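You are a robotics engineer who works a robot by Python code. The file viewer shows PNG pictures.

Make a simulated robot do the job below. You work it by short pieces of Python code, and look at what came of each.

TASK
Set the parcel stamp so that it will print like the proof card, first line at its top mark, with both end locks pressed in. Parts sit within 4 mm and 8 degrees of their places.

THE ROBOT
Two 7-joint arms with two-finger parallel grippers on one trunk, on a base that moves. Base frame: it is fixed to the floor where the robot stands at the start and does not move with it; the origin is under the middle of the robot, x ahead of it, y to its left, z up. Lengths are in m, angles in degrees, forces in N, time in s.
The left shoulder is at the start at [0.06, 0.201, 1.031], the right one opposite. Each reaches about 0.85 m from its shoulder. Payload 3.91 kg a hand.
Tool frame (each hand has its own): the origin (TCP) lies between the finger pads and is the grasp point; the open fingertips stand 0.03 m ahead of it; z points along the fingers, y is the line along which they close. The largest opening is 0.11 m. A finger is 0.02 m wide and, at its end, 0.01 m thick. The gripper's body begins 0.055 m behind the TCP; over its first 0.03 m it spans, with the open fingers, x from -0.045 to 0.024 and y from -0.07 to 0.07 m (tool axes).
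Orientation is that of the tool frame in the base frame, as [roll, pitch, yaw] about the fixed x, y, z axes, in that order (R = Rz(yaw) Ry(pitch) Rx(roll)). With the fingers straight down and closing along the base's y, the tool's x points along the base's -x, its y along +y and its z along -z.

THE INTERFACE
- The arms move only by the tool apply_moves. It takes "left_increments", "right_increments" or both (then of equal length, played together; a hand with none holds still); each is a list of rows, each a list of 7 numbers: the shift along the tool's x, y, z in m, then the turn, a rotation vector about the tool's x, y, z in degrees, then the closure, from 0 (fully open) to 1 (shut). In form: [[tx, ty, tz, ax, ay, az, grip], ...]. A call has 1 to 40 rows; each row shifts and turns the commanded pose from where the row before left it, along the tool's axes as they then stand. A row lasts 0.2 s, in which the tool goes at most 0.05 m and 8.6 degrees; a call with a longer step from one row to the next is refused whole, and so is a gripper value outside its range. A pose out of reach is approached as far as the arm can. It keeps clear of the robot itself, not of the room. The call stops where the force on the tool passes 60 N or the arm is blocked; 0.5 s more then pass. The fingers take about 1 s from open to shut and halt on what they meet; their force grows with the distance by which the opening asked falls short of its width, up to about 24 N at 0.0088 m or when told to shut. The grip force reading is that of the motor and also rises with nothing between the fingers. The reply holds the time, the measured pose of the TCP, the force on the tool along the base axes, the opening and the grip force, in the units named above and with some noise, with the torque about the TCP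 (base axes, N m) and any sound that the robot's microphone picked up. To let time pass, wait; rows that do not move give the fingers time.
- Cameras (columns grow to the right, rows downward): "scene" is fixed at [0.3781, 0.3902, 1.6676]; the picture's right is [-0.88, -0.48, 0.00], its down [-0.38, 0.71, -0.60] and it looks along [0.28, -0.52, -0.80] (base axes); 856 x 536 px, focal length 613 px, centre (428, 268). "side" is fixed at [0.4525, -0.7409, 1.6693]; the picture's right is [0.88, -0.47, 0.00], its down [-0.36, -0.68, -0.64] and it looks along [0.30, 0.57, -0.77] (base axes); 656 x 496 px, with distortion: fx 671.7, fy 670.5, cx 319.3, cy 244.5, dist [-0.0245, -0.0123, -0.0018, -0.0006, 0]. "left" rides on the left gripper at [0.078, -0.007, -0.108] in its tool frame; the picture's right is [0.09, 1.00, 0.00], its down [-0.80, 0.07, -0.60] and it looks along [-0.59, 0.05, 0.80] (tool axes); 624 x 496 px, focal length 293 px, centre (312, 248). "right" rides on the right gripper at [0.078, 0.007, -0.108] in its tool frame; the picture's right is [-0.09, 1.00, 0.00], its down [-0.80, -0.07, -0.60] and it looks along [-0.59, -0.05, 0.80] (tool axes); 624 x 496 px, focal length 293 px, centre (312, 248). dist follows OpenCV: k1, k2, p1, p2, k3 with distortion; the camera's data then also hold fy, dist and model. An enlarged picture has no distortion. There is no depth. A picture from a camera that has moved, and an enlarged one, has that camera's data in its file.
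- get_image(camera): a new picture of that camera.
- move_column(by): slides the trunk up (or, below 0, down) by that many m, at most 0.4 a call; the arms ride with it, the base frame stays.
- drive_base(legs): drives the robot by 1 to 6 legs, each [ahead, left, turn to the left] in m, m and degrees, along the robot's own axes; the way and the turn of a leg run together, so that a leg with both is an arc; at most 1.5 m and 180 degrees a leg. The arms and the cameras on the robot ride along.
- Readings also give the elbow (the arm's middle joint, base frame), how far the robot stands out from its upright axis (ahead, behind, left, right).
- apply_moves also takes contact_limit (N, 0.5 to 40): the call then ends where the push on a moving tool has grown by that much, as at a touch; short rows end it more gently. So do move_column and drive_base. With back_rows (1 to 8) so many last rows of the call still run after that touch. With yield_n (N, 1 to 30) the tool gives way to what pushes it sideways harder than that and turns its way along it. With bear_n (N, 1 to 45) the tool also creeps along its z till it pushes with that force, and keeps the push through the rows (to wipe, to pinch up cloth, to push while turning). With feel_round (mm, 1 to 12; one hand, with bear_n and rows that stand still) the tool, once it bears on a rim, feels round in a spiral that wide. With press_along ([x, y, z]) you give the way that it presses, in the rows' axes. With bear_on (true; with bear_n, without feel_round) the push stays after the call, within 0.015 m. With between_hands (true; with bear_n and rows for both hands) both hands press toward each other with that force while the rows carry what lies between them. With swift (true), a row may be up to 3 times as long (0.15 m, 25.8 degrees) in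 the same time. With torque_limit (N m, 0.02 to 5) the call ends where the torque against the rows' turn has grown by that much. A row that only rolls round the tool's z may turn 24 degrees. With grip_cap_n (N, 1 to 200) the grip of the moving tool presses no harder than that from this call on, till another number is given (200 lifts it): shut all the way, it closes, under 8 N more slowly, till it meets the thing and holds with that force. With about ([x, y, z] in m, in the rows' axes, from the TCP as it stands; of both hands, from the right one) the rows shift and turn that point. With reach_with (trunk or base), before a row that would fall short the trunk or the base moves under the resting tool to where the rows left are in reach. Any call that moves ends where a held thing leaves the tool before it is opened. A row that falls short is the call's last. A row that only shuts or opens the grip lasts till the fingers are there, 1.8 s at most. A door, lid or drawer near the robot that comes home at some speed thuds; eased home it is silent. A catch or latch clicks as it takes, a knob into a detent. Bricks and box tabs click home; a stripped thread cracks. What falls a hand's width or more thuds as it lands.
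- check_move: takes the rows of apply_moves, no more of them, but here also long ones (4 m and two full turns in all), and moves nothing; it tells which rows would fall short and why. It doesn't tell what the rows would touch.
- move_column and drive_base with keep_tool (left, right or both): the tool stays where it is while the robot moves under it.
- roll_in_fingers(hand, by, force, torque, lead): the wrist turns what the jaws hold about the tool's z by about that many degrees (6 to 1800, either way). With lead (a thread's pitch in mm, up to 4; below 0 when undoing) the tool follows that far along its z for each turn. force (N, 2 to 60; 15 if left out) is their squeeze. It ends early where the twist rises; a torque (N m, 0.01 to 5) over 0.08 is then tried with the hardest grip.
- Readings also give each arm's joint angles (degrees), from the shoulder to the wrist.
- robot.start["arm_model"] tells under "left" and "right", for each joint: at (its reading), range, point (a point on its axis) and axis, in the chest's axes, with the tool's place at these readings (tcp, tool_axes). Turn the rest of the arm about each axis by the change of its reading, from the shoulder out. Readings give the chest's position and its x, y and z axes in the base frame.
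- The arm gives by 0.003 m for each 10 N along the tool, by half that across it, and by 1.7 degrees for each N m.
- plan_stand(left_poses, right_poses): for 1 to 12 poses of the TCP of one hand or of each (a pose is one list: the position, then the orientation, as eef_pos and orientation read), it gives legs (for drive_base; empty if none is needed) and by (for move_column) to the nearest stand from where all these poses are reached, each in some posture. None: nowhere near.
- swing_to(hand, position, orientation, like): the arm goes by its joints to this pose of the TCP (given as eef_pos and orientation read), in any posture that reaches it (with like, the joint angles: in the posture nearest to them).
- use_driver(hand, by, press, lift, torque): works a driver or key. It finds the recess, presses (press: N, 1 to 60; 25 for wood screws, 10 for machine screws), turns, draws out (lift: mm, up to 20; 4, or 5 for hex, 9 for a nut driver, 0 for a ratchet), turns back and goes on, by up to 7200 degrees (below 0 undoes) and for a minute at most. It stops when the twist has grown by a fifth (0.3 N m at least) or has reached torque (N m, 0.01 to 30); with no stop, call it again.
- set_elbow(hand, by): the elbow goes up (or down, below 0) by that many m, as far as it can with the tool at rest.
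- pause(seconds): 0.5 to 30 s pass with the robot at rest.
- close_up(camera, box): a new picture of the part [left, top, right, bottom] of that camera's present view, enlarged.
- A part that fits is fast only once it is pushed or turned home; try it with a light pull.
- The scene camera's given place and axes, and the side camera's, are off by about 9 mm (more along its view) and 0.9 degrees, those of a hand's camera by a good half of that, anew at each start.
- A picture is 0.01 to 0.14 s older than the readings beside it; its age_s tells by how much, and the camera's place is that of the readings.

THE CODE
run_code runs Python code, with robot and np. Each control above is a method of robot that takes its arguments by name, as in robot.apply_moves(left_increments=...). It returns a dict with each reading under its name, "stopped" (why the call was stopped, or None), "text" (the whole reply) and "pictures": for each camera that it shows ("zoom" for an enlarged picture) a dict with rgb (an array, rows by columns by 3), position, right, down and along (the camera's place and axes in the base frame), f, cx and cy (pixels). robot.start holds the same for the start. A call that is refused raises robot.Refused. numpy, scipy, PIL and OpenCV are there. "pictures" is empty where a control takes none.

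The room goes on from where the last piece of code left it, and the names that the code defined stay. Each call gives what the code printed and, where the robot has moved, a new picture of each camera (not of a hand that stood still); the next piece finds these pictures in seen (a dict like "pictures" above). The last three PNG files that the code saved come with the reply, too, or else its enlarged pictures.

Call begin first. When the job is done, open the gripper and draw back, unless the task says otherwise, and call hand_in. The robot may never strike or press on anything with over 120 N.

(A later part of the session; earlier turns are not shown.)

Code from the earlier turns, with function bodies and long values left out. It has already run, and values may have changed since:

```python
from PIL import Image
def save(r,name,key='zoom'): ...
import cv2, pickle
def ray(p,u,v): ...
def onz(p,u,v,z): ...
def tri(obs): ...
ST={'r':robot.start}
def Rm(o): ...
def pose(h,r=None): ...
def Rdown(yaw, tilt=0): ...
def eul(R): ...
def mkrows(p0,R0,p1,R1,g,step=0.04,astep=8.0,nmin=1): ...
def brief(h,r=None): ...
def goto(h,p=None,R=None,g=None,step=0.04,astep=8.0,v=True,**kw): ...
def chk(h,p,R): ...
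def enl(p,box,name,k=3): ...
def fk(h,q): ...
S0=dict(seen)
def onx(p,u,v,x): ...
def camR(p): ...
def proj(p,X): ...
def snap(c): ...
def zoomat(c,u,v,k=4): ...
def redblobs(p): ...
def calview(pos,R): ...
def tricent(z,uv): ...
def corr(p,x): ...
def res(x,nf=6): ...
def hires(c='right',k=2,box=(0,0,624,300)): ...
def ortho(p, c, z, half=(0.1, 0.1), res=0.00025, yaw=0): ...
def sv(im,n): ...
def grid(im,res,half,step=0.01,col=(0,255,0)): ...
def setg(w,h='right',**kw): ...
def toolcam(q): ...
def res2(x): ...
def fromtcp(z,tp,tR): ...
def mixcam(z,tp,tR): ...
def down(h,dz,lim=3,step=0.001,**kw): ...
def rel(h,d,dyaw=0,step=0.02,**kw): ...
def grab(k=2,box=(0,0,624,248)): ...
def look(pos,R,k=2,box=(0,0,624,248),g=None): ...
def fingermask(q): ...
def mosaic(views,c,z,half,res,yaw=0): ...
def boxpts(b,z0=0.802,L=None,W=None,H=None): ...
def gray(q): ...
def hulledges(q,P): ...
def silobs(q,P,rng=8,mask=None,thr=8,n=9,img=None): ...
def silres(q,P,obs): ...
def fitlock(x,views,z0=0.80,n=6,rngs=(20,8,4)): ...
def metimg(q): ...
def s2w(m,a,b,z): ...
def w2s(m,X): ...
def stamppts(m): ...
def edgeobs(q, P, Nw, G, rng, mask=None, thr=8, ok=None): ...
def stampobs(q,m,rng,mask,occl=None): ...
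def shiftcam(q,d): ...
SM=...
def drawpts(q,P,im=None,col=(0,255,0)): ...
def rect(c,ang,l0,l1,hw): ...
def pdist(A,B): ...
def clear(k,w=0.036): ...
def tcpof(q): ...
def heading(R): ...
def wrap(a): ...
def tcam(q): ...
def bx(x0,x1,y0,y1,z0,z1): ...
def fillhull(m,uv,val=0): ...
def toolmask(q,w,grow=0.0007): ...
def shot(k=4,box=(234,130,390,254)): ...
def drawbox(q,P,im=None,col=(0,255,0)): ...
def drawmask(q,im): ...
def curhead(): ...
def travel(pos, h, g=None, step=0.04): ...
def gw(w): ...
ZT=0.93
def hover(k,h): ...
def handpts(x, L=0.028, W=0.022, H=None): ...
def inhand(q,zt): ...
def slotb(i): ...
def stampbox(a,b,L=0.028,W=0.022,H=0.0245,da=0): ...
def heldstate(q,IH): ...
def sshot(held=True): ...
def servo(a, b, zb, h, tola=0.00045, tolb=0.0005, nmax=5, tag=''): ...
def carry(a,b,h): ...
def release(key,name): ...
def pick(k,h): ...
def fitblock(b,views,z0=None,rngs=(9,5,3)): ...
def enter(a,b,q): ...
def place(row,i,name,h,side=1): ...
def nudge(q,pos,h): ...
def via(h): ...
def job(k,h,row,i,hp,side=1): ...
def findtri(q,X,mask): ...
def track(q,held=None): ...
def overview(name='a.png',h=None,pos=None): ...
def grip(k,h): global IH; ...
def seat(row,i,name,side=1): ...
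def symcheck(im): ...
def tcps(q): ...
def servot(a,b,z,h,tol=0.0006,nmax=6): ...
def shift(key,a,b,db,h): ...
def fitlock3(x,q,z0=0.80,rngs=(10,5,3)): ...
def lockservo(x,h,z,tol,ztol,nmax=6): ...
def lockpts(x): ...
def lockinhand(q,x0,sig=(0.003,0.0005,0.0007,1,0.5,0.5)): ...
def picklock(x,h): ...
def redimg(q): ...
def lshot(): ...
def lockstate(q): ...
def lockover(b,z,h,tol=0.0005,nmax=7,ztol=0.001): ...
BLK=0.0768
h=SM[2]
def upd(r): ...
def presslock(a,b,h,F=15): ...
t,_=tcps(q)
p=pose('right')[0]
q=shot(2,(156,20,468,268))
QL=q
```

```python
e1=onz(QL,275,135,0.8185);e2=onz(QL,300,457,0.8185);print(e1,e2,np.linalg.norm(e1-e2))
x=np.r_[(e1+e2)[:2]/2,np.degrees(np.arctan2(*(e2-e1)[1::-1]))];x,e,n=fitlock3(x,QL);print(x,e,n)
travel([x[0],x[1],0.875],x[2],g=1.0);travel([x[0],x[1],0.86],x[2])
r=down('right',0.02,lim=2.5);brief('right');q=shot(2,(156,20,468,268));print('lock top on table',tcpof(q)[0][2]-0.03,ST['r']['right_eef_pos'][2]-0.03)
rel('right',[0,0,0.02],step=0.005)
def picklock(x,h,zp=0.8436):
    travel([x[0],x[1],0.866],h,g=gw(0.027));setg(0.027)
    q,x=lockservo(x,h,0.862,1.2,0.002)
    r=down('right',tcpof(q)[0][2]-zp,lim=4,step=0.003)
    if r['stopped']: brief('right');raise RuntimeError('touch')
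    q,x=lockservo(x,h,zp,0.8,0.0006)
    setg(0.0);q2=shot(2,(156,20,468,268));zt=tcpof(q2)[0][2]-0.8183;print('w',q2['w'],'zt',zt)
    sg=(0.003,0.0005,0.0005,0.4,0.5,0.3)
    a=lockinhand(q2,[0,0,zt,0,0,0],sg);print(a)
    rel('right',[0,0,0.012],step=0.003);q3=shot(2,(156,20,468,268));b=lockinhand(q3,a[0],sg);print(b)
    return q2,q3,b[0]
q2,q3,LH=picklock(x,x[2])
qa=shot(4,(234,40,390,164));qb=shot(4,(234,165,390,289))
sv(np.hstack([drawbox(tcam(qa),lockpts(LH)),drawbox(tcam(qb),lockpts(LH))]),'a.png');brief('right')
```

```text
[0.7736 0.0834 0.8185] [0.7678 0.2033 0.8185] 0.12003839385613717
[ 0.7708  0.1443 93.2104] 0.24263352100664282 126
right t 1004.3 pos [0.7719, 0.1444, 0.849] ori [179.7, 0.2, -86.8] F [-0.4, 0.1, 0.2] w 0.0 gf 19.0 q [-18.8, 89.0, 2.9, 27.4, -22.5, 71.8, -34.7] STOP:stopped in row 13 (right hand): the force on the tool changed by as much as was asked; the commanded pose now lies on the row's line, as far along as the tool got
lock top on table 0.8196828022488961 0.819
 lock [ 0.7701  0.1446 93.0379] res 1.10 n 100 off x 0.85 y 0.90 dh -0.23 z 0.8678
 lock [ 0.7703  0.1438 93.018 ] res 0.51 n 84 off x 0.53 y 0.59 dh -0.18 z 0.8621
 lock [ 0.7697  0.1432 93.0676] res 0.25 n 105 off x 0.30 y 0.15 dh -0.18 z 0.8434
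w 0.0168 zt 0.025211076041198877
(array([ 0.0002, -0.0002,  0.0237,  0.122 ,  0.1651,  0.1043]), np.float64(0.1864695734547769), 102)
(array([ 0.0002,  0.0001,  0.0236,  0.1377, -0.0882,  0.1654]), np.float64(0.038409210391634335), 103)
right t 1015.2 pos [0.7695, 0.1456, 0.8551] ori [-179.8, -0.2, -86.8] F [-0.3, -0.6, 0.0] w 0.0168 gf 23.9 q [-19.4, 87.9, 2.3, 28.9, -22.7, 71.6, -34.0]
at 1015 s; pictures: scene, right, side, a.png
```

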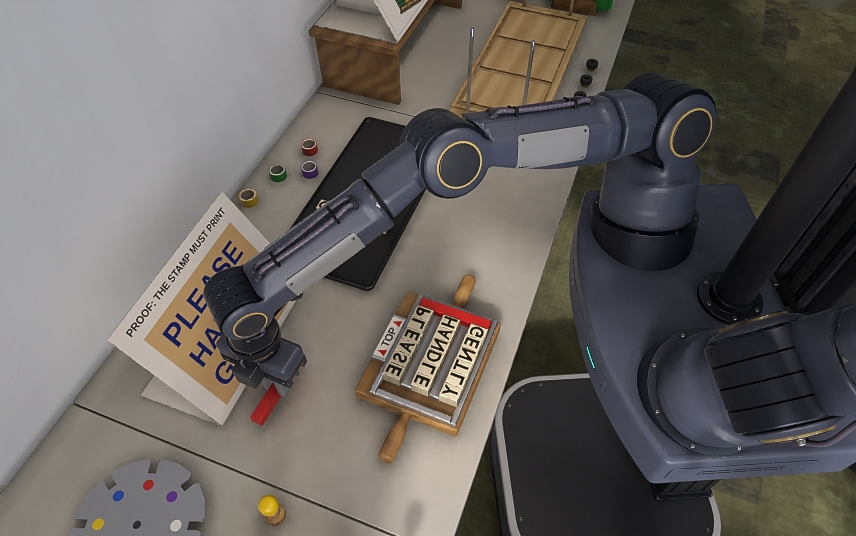

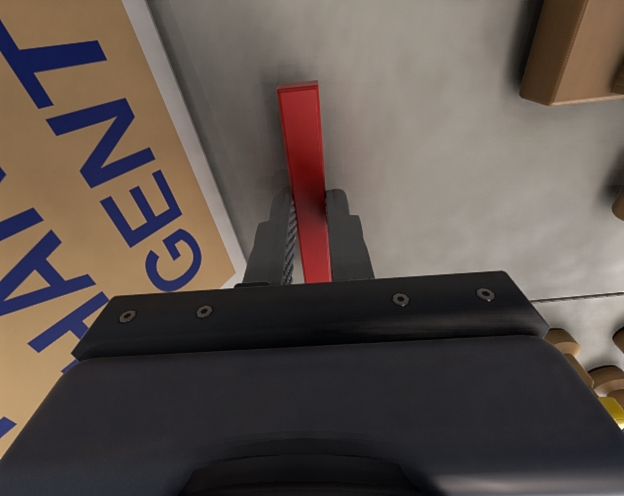

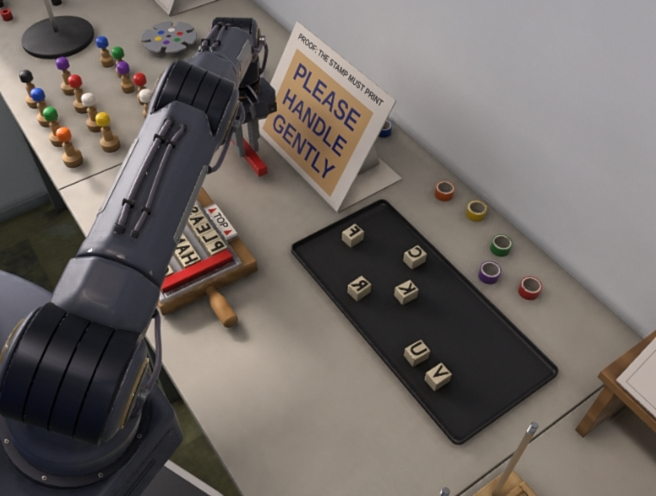

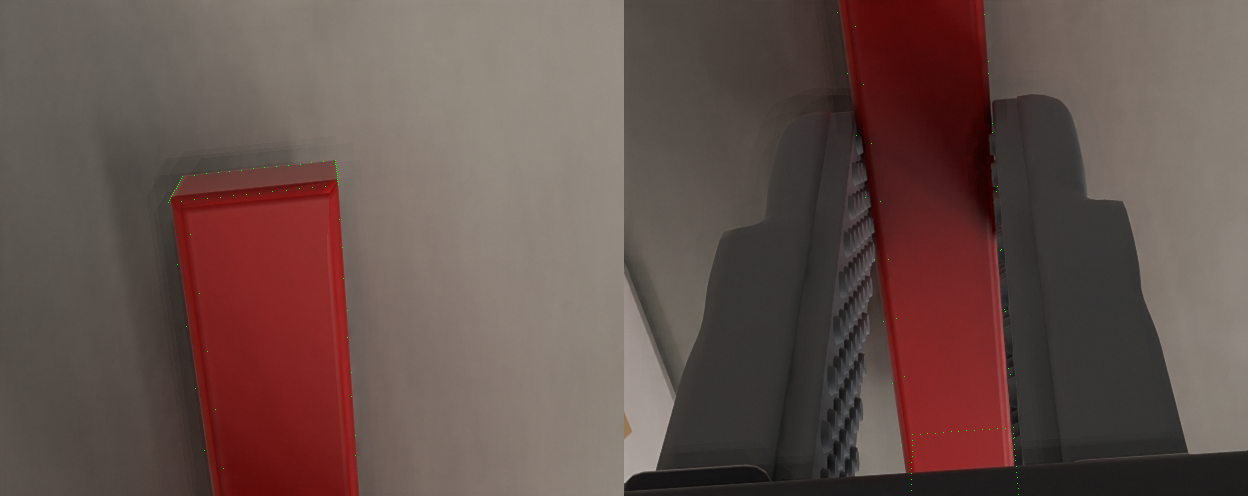

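```python
rel('right',[0,0,0.07]);h=SM[2]
travel([0.68,0.10,ZT],80)
t=s2w(SM,0.0002,BLK,ZT);travel(t,h);t[2]=0.856+0.0417;travel(t,h)
q=lockover(BLK+0.0005,0.853,h,0.0007)
qa=shot(4,(234,30,390,154));qb=shot(4,(234,165,390,289))
sv(np.hstack([qa['rgb'],qb['rgb']]),'b.png')
sv(drawmask(q,drawpts(q,stamppts(SM)[0][q['I']])),'a.png');brief('right')
z=robot.close_up(camera='scene',box=[345,350,485,440])['pictures']['zoom'];sv(z['rgb'],'c.png')
```

```text
lock err [-1.36  0.57  0.49] yaw 0.21 pitch 0.05 [0.5, -0.6, -0.3] n 0 nb 0 tri 0 res nan d [0. 0. 0.]
  lock err [-0.56 -0.97  0.57] yaw 0.16 pitch 0.06 [0.2, 0.0, -0.5] n 2 nb 0 tri 0 res 0.12 d [-0.2 -0.  -0. ]
  lock err [-0.54 -0.97  0.56] yaw 0.16 pitch 0.06 [0.3, -0.6, 0.5] n 3 nb 0 tri 0 res 0.15 d [-0.2 -0.  -0. ]
  lock err [-0.14  0.08  0.82] yaw 0.24 pitch 0.09 [0.7, -1.3, -0.2] n 3 nb 0 tri 0 res 0.13 d [-0.4 -0.  -0. ]
right t 1025.0 pos [0.5717, 0.0664, 0.8953] ori [179.7, 0.1, -175.4] F [-0.4, -0.7, -0.4] w 0.0168 gf 23.9 q [-46.9, 61.8, -17.6, 89.9, -0.7, 41.4, 63.5]
at 1025 s; pictures: scene, right, side, b.png, a.png, c.png
```

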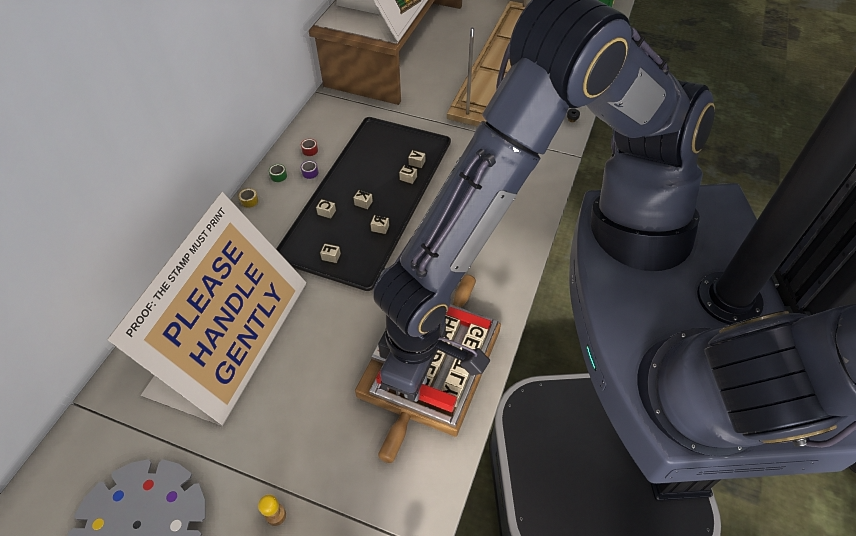

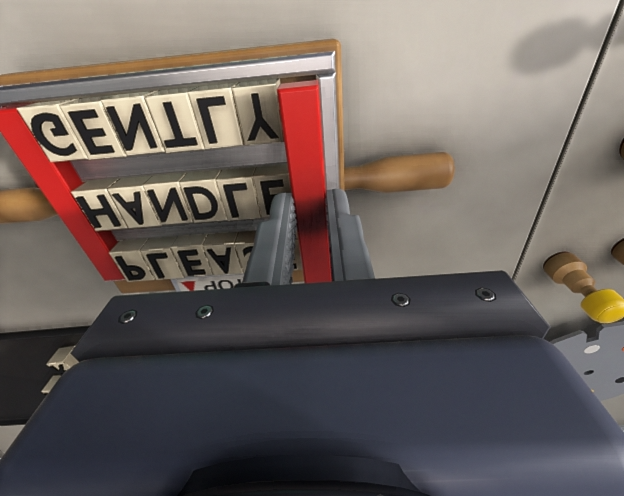

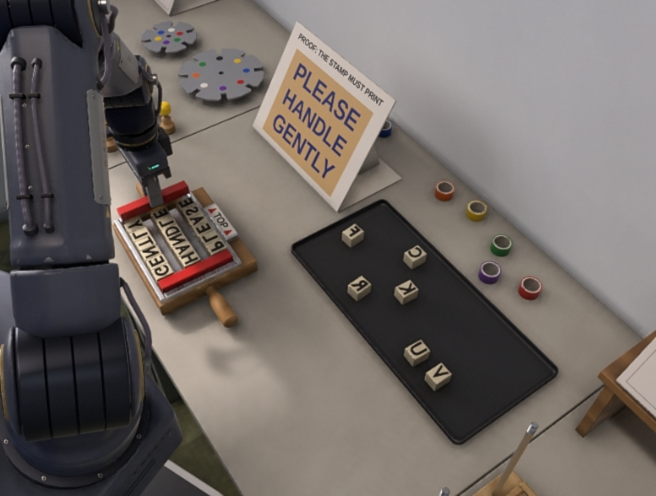

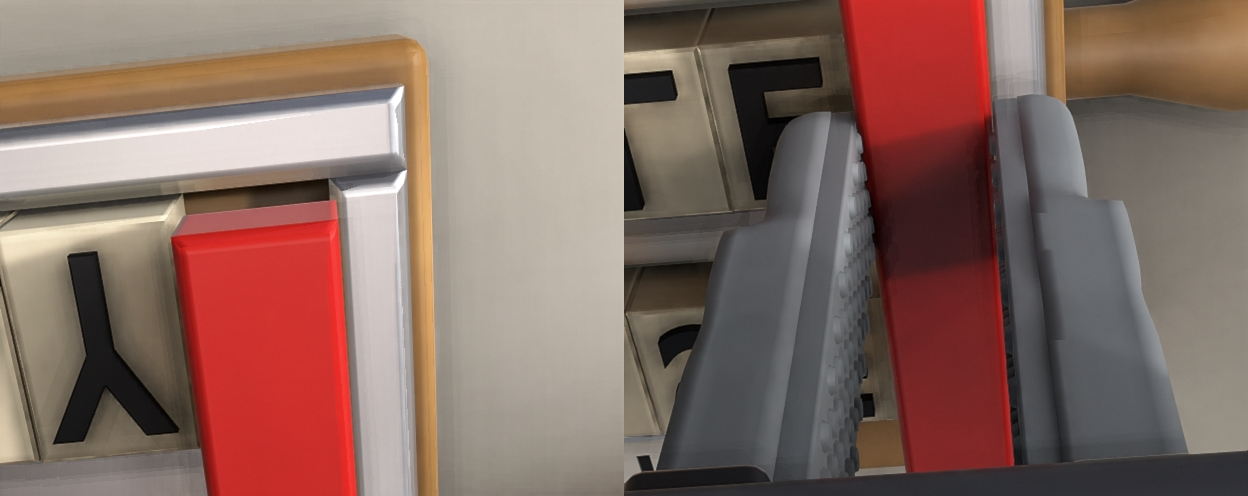

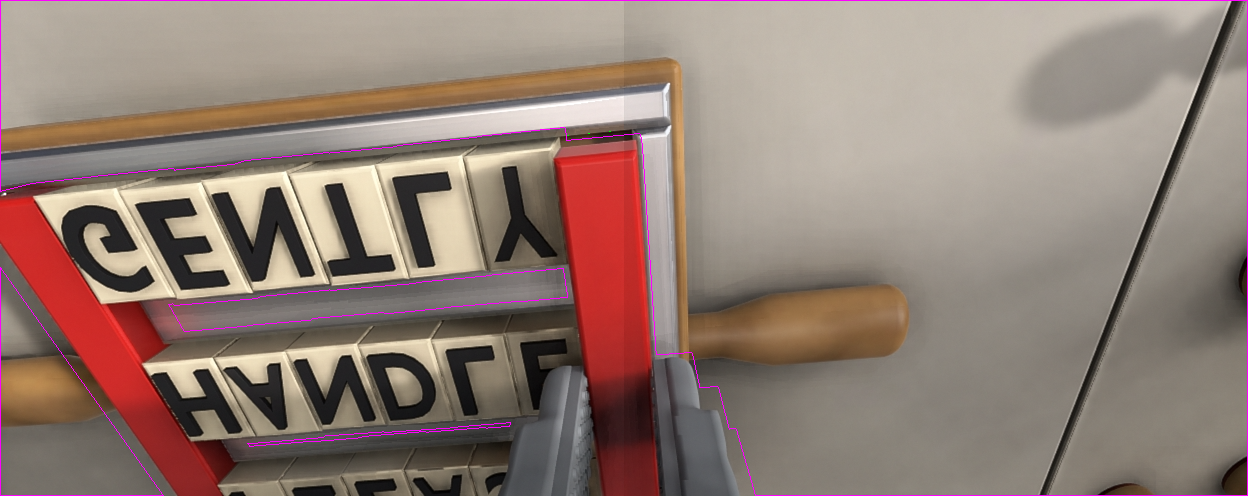

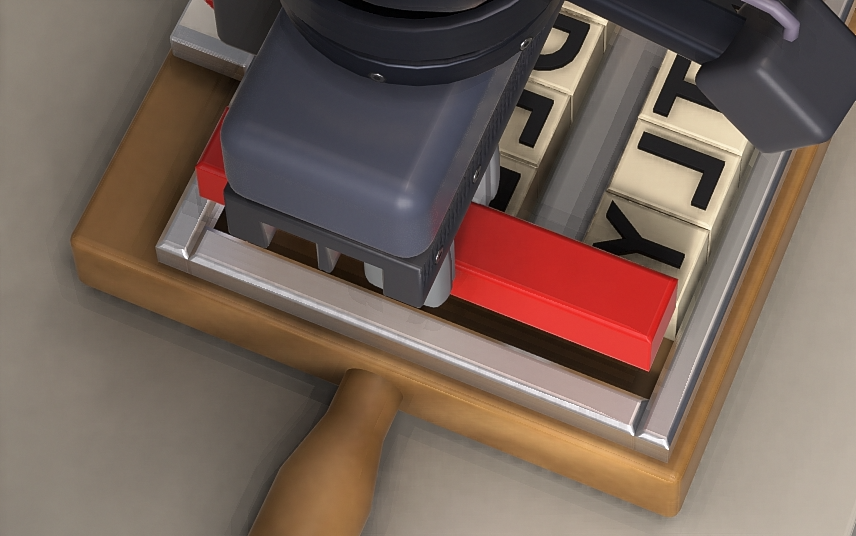

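```python
cor=w2s(SM,onz(qa,329,179,0.8345));print('corner',cor*1000)
zl=lockstate(qa)[0][2]
for n,uv,z in [('lockbot',(185,215),zl),('lockbot',(336,200),zl),('Y',(169,220),0.848),('outer',(404,86),0.8345)]: print(n,w2s(SM,onz(qa,*uv,z))*1000)
d0=s2w(SM,-0.0606,0.0862,0)-s2w(SM,*cor,0);print(d0)
qref=shiftcam(qa,np.r_[d0,0,0,0])
CC=s2w(SM,-0.0695,0.0885,0.836)
TPL=ortho(qref,CC,0.836,(0.0125,0.0085),0.0001,SM[2]).astype(np.float32)
def lshot():
    q=shot(4,(234,30,390,154))
    im=ortho(q,CC,0.836,(0.0155,0.0115),0.0001,SM[2]).astype(np.float32)
    m=cv2.matchTemplate(im,TPL,cv2.TM_CCOEFF_NORMED);_,sc,_,(u,v)=cv2.minMaxLoc(m)
    da,db=-(v-30)*1e-4,-(u-30)*1e-4
    qq=shiftcam(q,np.r_[s2w(SM,0,0,0)-s2w(SM,da,db,0),0,0,0]);qq['info']='match %.2f shift %.1f %.1f'%(sc,da*1e3,db*1e3)
    if sc<0.8: raise RuntimeError('poor match')
    return qq
sv(cv2.resize(TPL.astype(np.uint8),None,fx=2,fy=2),'c.png')
q=lockover(BLK+0.0004,0.8525,h,0.0006)
c,_,_=lockstate(q)
r=down('right',c[2]-0.843,lim=2.5);brief('right')
q=lockover(BLK,0.8425,h,0.0005)
qb=shot(4,(234,165,390,289))
sv(np.hstack([q['rgb'],qb['rgb']]),'a.png')
z=robot.close_up(camera='scene',box=[345,350,485,440])['pictures']['zoom'];sv(z['rgb'],'b.png')
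```

```text
corner [-59.7412  85.6824]
lockbot [-59.707   68.3962]
lockbot [-59.6826  86.207 ]
Y [-58.6209  65.7621]
outer [-68.9487  95.8129]
[-0.0009  0.0004  0.    ]
  lock err [-0.53  0.68  1.35] yaw 0.24 pitch 0.08 [0.2, 0.2, -0.7] match 1.00 shift 0.9 -0.5
  lock err [0.56 0.1  0.36] yaw -0.31 pitch 0.13 [-0.1, -0.1, -1.0] match 0.88 shift 0.5 -0.5
  lock err [0.56 0.09 0.36] yaw -0.31 pitch 0.13 [0.0, -0.3, -0.3] match 0.88 shift 0.5 -0.5
  lock err [ 0.34 -0.57  1.3 ] yaw 0.03 pitch 0.12 [-0.3, -0.6, -1.1] match 0.92 shift 0.8 0.1
  lock err [-0.15  0.2  -0.2 ] yaw 0.00 pitch 0.12 [0.8, 0.6, -0.4] match 0.98 shift -0.2 0.2
right t 1031.8 pos [0.5709, 0.0657, 0.8847] ori [-179.6, 0.0, -175.6] F [0.1, -0.3, -0.3] w 0.0168 gf 24.4 q [-46.6, 63.5, -17.6, 89.4, -0.6, 40.8, 63.7] 
  lock err [-0.21  0.87  0.63] yaw 0.04 pitch 0.08 [0.0, 0.0, -1.1] match 0.99 shift 0.9 -1.0
  lock err [0.39 0.89 1.26] yaw 0.05 pitch 0.26 [0.4, 0.3, -1.2] match 0.92 shift 0.5 0.4
  lock err [ 0.76 -0.04 -0.57] yaw 0.06 pitch 0.29 [-0.3, -0.4, -0.1] match 0.85 shift 0.2 -0.3
  lock err [-0.54  0.17  0.09] yaw 0.04 pitch 0.31 [-0.7, 0.2, -0.1] match 0.99 shift 0.8 0.4
  lock err [-0.23 -0.82 -0.07] yaw 0.03 pitch 0.26 [-0.5, 0.4, -0.7] match 0.98 shift 0.8 -0.5
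  lock err [-0.04 -0.02  0.89] yaw 0.07 pitch 0.36 [0.7, 0.7, 0.5] match 0.97 shift -0.2 -0.5
at 1038 s; pictures: scene, right, side, c.png, a.png, b.png
```

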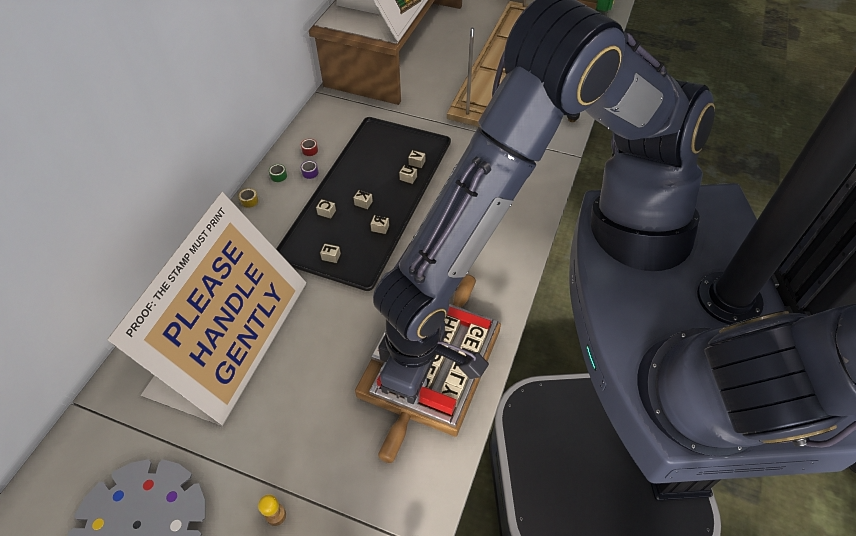

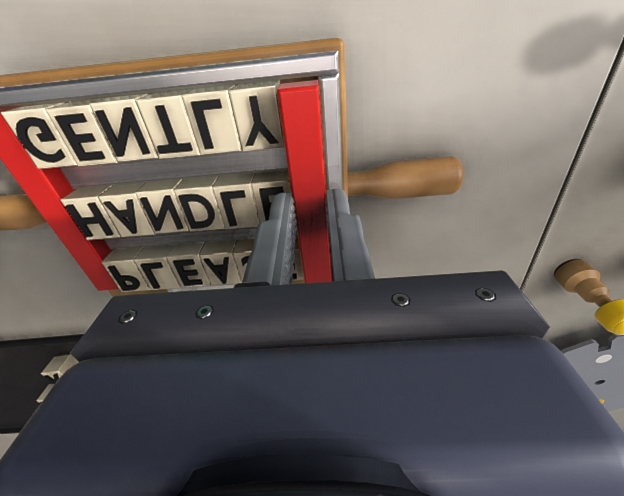

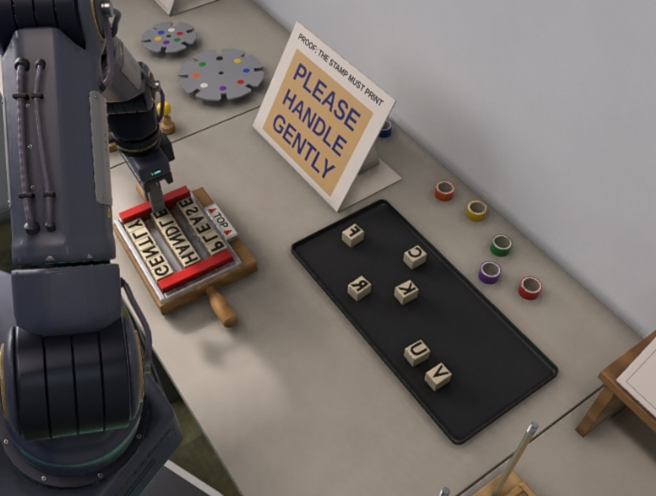

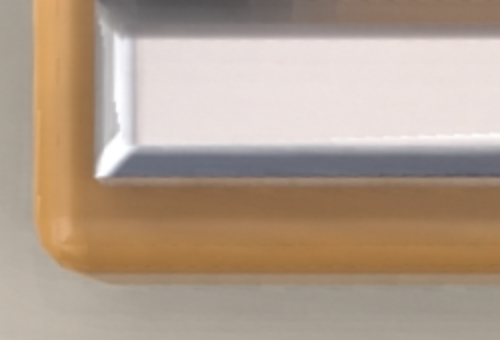

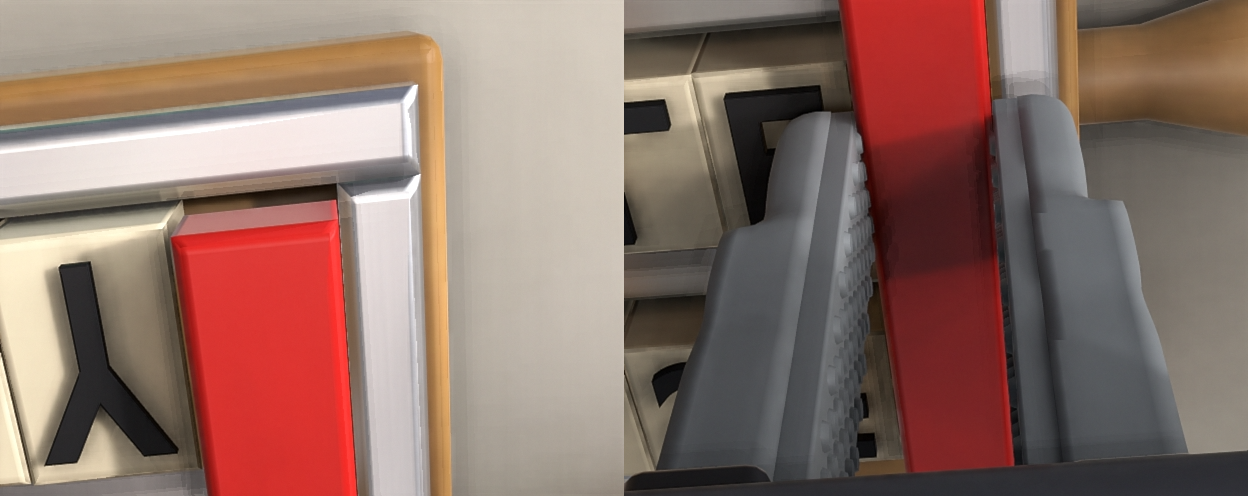

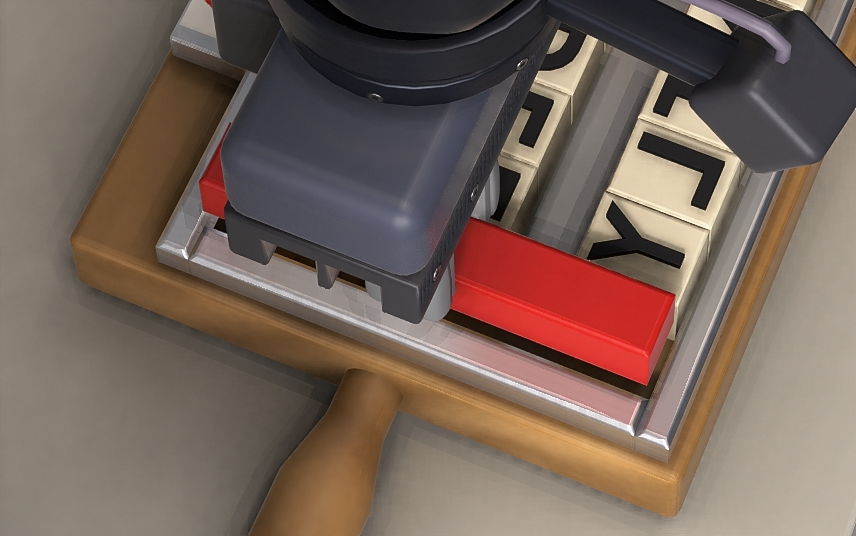

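```python
r=down('right',0.002,lim=2.5,step=0.0007)
q=lockover(BLK,0.8412,h,0.0005,nmax=9,ztol=0.001)
c,dy,pt=lockstate(q)
if abs(c[0])<0.0007 and abs(c[1]-BLK)<0.0006:
    r=setg(0.0235);r=upd(robot.pause(seconds=0.8));brief('right')
    r=rel('right',[0,0,0.012],step=0.004)
qa=shot(2,(156,10,468,258));sv(qa['rgb'],'a.png')
z=robot.close_up(camera='side',box=[100,165,220,255])['pictures']['zoom'];sv(z['rgb'],'b.png')
z=robot.close_up(camera='scene',box=[345,350,485,440])['pictures']['zoom'];sv(z['rgb'],'c.png')
```

```text
lock err [-0.61 -0.52 -0.88] yaw 0.01 pitch 0.33 [-0.1, 0.1, 0.0] match 0.99 shift 0.1 0.1
  lock err [-0.08 -0.15 -0.62] yaw 0.11 pitch -0.38 [-0.1, 0.1, -0.2] match 0.97 shift 0.1 -0.4
right t 1042.1 pos [0.5701, 0.0653, 0.8821] ori [-179.5, 0.5, -175.5] F [0.4, -0.6, 0.6] w 0.024 gf 0.0 q [-46.9, 63.7, -17.9, 89.8, -0.8, 40.1, 64.0]
at 1044 s; pictures: scene, right, side, a.png, b.png, c.png
```

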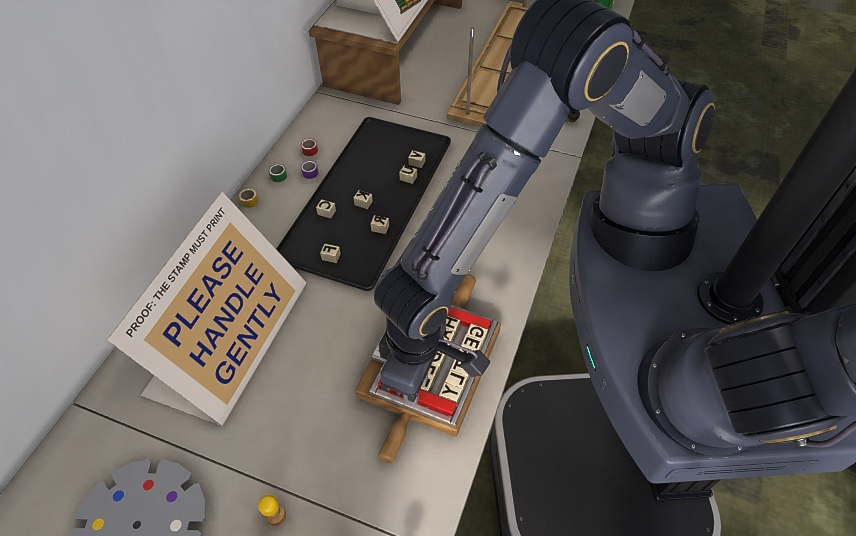

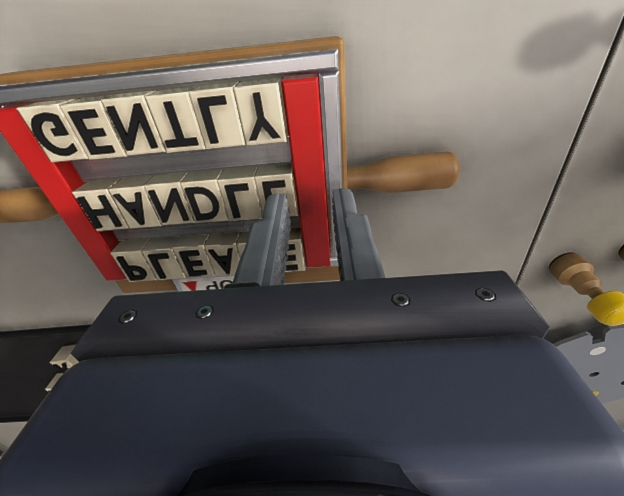

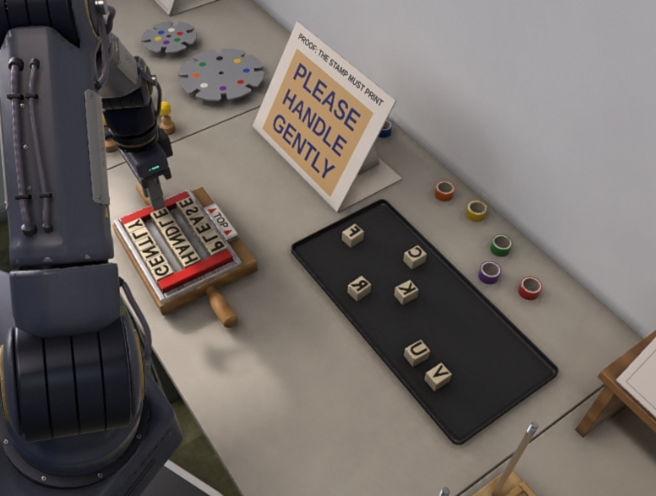

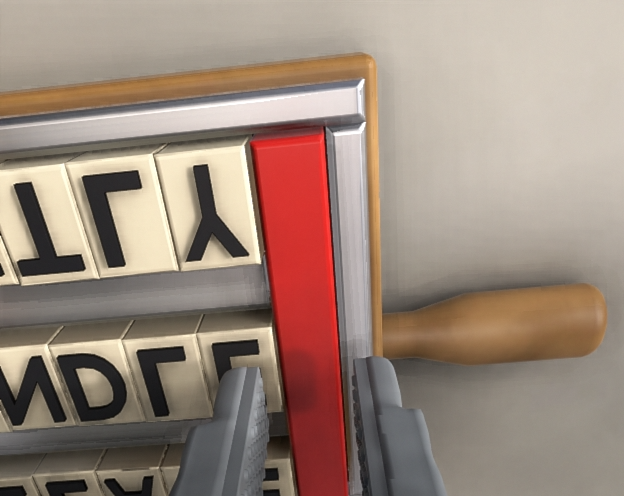

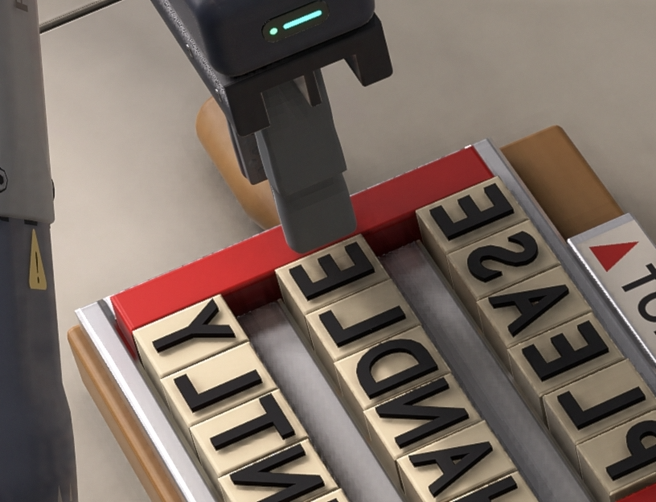

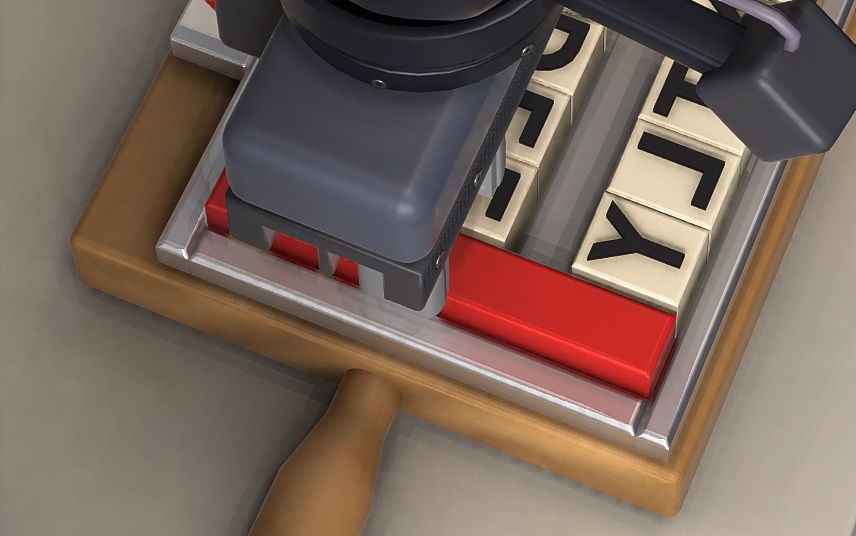

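```python
setg(0.0)
for it in range(5):
    q=lshot();t,R=tcps(q);e=t-[0,0.080,0.887];print((e*1000).round(2),q['info'])
    if np.abs(e[:2]).max()<0.001 and abs(e[2])<0.002: break
    nudge(q,s2w(SM,0,0.080,0.887),h)
r=down('right',0.016,lim=2.5,step=0.001);brief('right')
q=lshot();t,_=tcps(q);print('touch tip z',t[2]-0.03,t,ST['r']['right_force'])
for i in range(2):
    rel('right',[0,0,-0.0015],step=0.001);r=upd(robot.pause(seconds=0.5));brief('right')
```

```text
[-0.06 -3.5   6.98] match 0.94 shift -0.1 -0.6
[-0.17 -0.2   0.12] match 0.96 shift 0.6 0.5
   >> ['heard: snap']
right t 1049.1 pos [0.5714, 0.0692, 0.8777] ori [-179.7, 0.3, -175.5] F [-0.3, -0.1, -0.2] w 0.0 gf 18.9 q [-46.5, 64.5, -17.7, 88.8, -0.6, 40.1, 63.8] STOP:stopped in row 13 (right hand): the force on the tool changed by as much as was asked; the commanded pose now lies on the row's line, as far along as the tool got
touch tip z 0.8485177389859804 [0.0006 0.0806 0.8785] [0.3, 0.3, -0.4]
right t 1050.6 pos [0.5714, 0.0693, 0.8776] ori [-179.8, 0.3, -175.5] F [0.8, 0.4, 4.3] w 0.0 gf 18.4 q [-46.4, 64.5, -17.6, 88.8, -0.5, 40.0, 63.8] 
right t 1051.6 pos [0.5714, 0.0693, 0.8776] ori [-179.8, 0.3, -175.5] F [0.3, -0.3, 6.8] w 0.0 gf 18.8 q [-46.4, 64.6, -17.6, 88.7, -0.5, 40.1, 63.8]
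at 1052 s; pictures: scene, right, side, 2031_zoom.png, 2034_zoom.png, 2037_zoom.png
```

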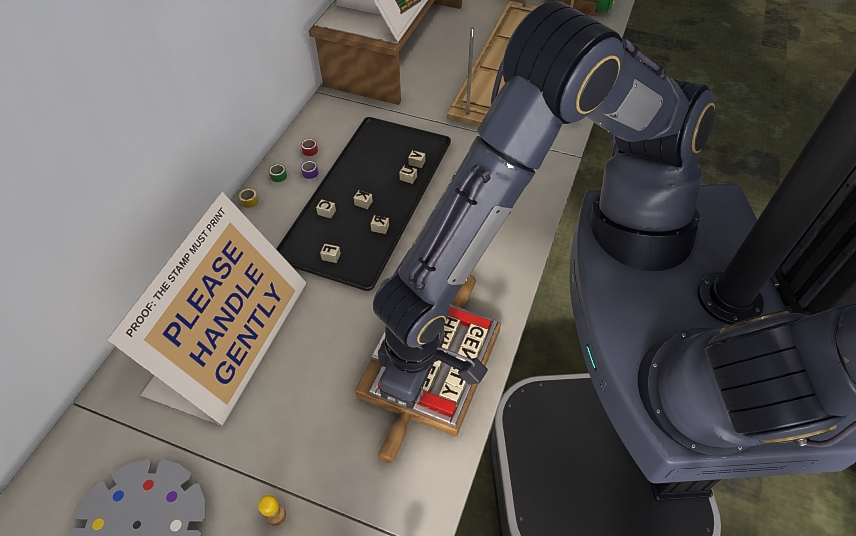

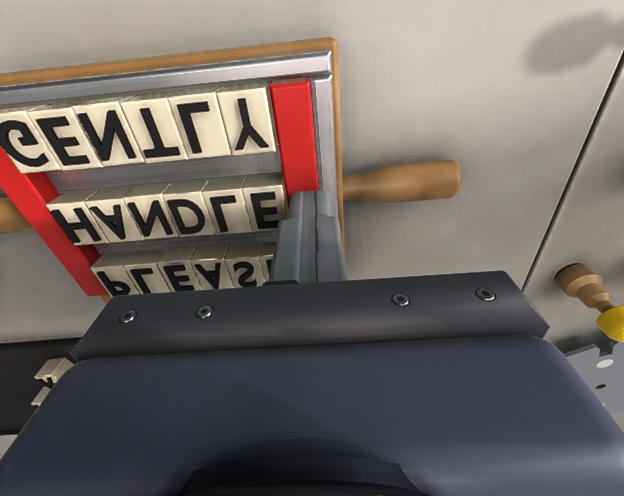

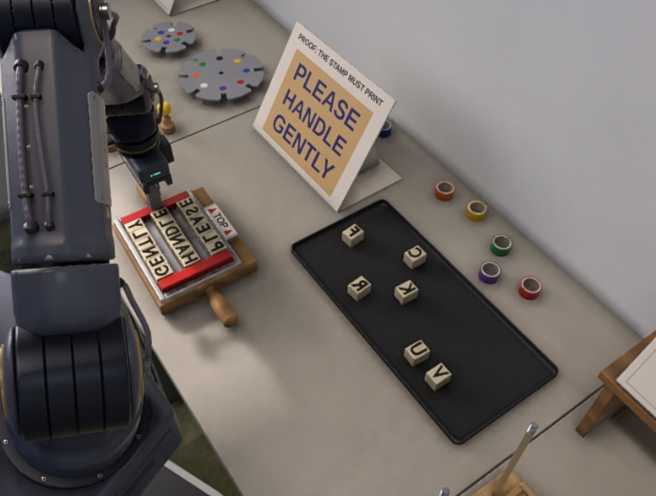

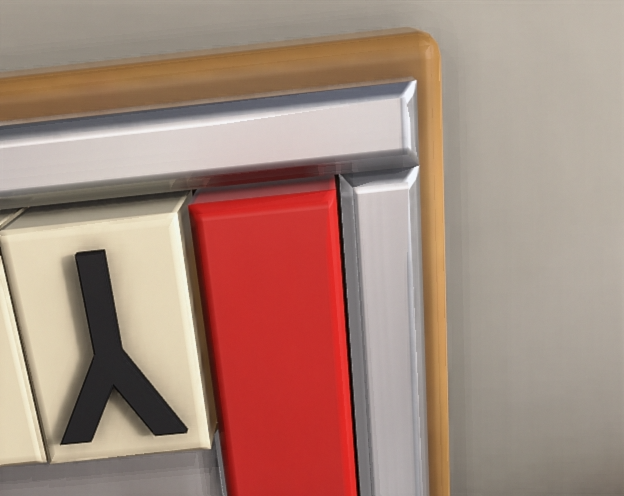

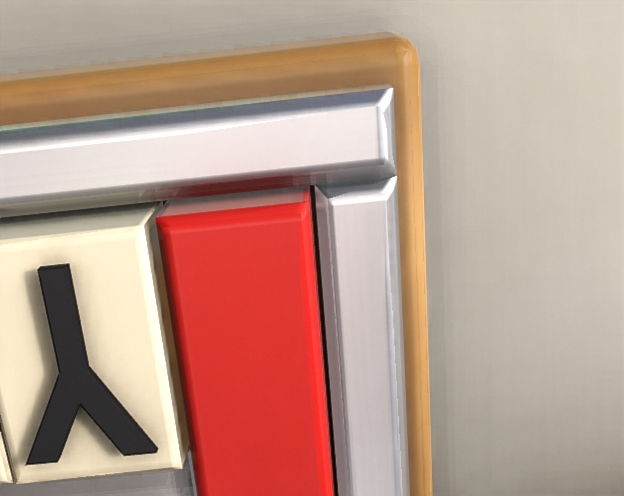

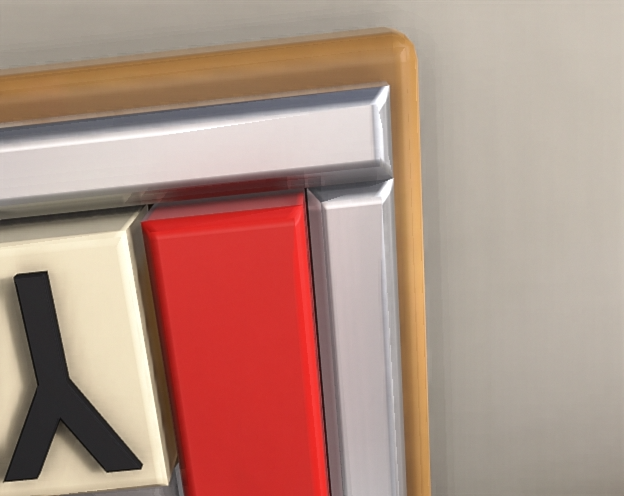

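```python
rel('right',[0,0,0.005],step=0.001);rel('right',[0,0,0.015],step=0.004)
travel(s2w(SM,0,0.011,0.90),h);travel(s2w(SM,0,0.011,0.889),h)
r=down('right',0.012,lim=2.5,step=0.001);brief('right')
for i in range(2):
    rel('right',[0,0,-0.0015],step=0.001);r=upd(robot.pause(seconds=0.5));brief('right')
rel('right',[0,0,0.005],step=0.001);rel('right',[0,0,0.015],step=0.004)
EXTRA=[stampbox(0,s*BLK,0.122,0.019,0.022) for s in (1,-1)]
q=overview(pos=[0.595,-0.009,0.96])
im=np.array(Image.open('a.png'));sv(ortho(q,SM[:2],0.850,(0.1,0.08),0.0002,SM[2])[:,::-1].copy(),'b.png')
```

```text
right t 1058.3 pos [0.575, 0.0002, 0.8824] ori [-179.9, -0.4, -175.6] F [-0.2, -0.1, -1.0] w 0.0 gf 18.8 q [-44.3, 56.8, -18.8, 103.3, -1.7, 32.5, 60.2] STOP:stopped in row 11 (right hand): the force on the tool changed by as much as was asked; the commanded pose now lies on the row's line, as far along as the tool got
right t 1059.3 pos [0.5749, 0.0001, 0.882] ori [180.0, -0.2, -175.6] F [0.6, -0.5, 1.1] w 0.0 gf 18.4 q [-44.3, 56.8, -18.8, 103.3, -1.7, 32.4, 60.2] 
right t 1060.5 pos [0.5748, 0.0006, 0.8819] ori [-179.9, -0.2, -175.6] F [-1.2, -0.2, 4.1] w 0.0 gf 18.8 q [-44.3, 57.0, -18.8, 103.1, -1.7, 32.6, 60.2] 
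n 0 nb 0 tri 2 res nan d [-0.1 -0.4  0. ]
at 1066 s; pictures: scene, right, side, a.png, b.png
```

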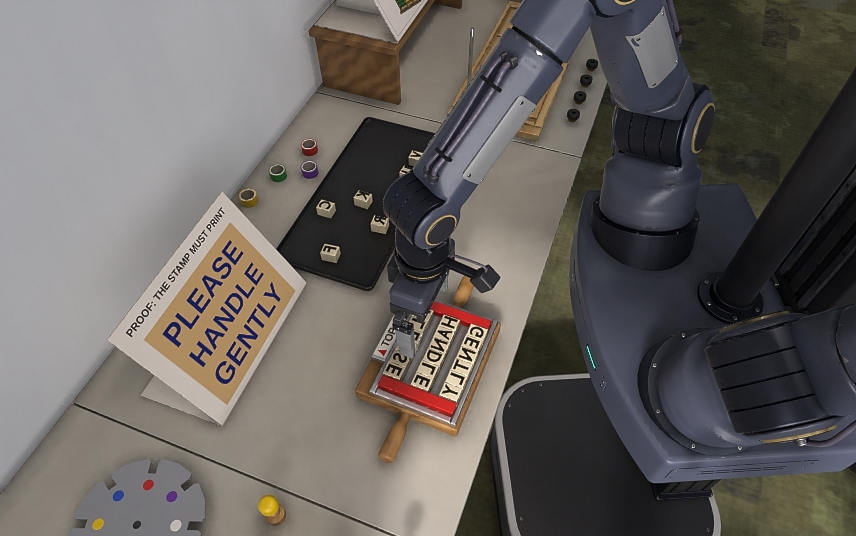

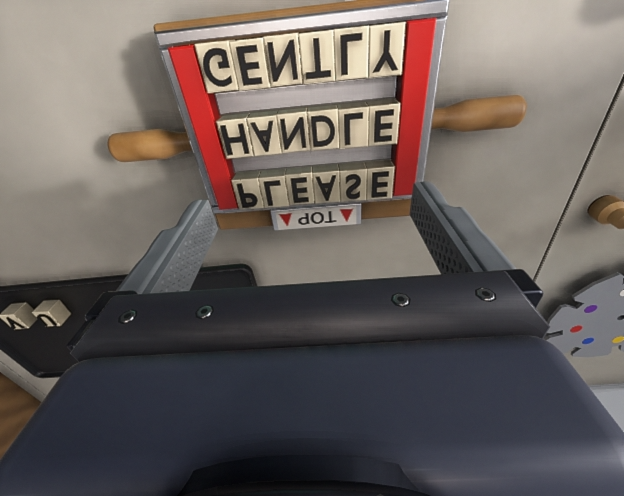

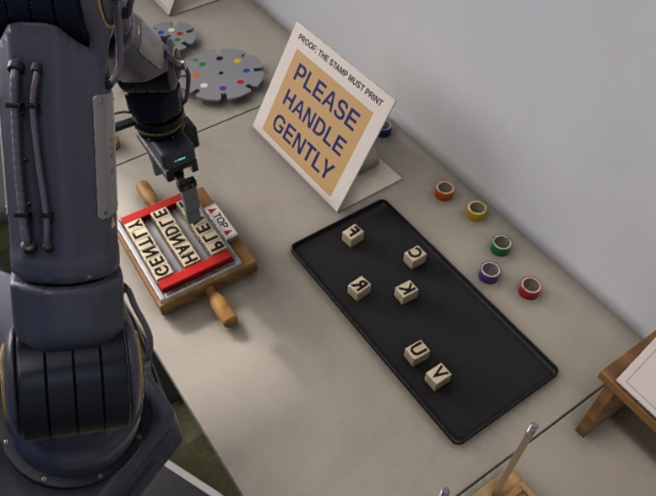

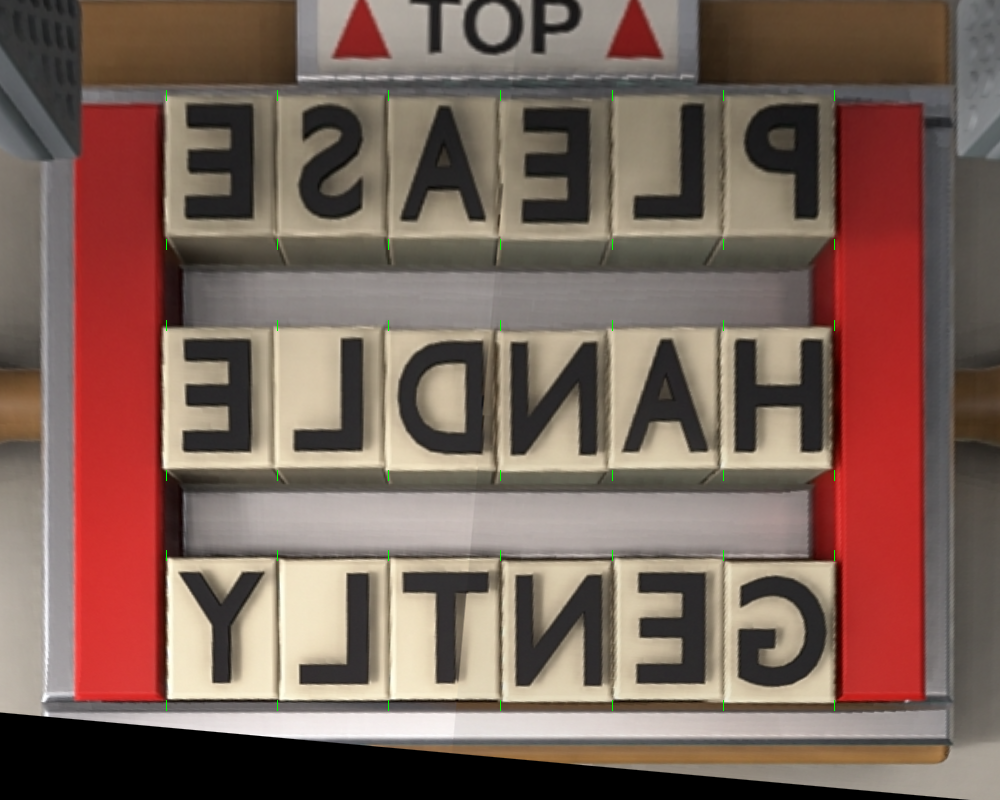

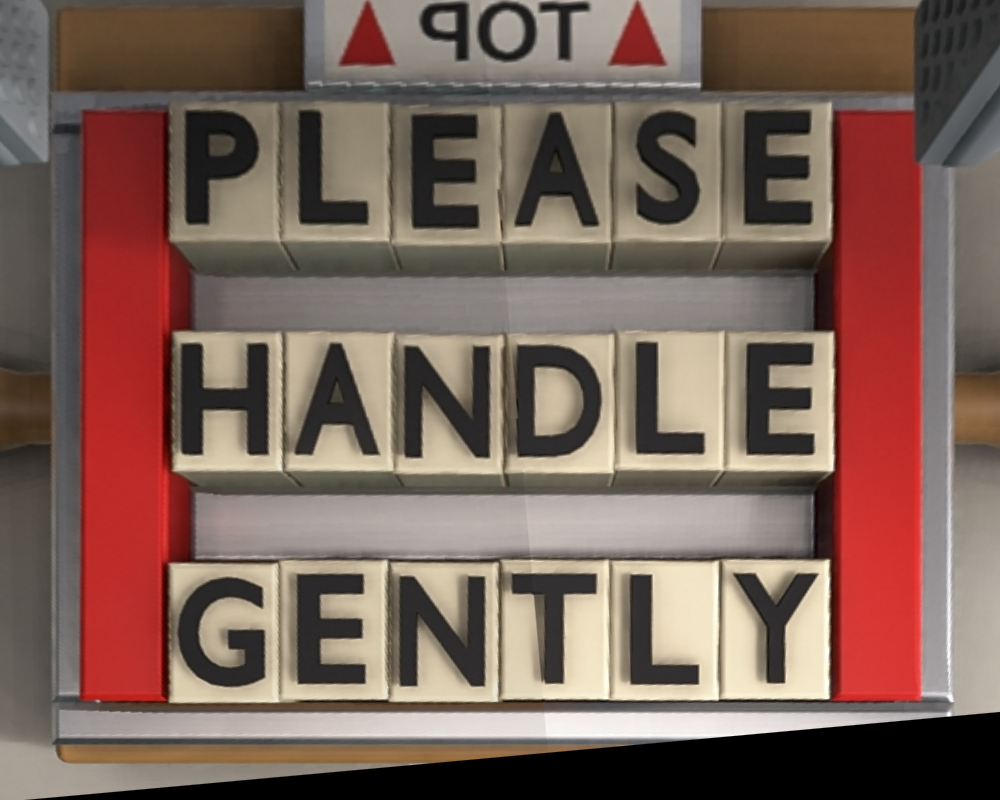

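```python
travel([0.64,-0.15,1.05],20,g=0);travel([0.66,-0.33,1.12],30,g=0);r=upd(robot.pause(seconds=2));brief('right');brief('left')
a=snap('scene')['rgb'];sv(np.hstack([S0['scene']['rgb'][:,60:620],a[:,60:620]]),'a.png')
z=robot.close_up(camera='scene',box=[340,265,520,465])['pictures']['zoom'];sv(z['rgb'],'b.png')
```

```text
right t 1071.5 pos [0.6631, -0.3294, 1.1198] ori [-180.0, 0.2, -149.8] F [0.5, -0.7, 0.4] w 0.1095 gf 0.1 q [-28.9, -9.8, -31.2, 115.8, -26.3, 73.5, 6.4] 
left t 1071.5 pos [0.1009, 0.3012, 1.1279] ori [-179.7, 0.1, -128.9] F [-0.2, -0.3, -0.1] w 0.1102 gf 0.1 q [10.4, -19.6, -41.9, 104.6, -25.8, 74.8, -28.7]
at 1072 s; pictures: scene, right, side, a.png, b.png
```

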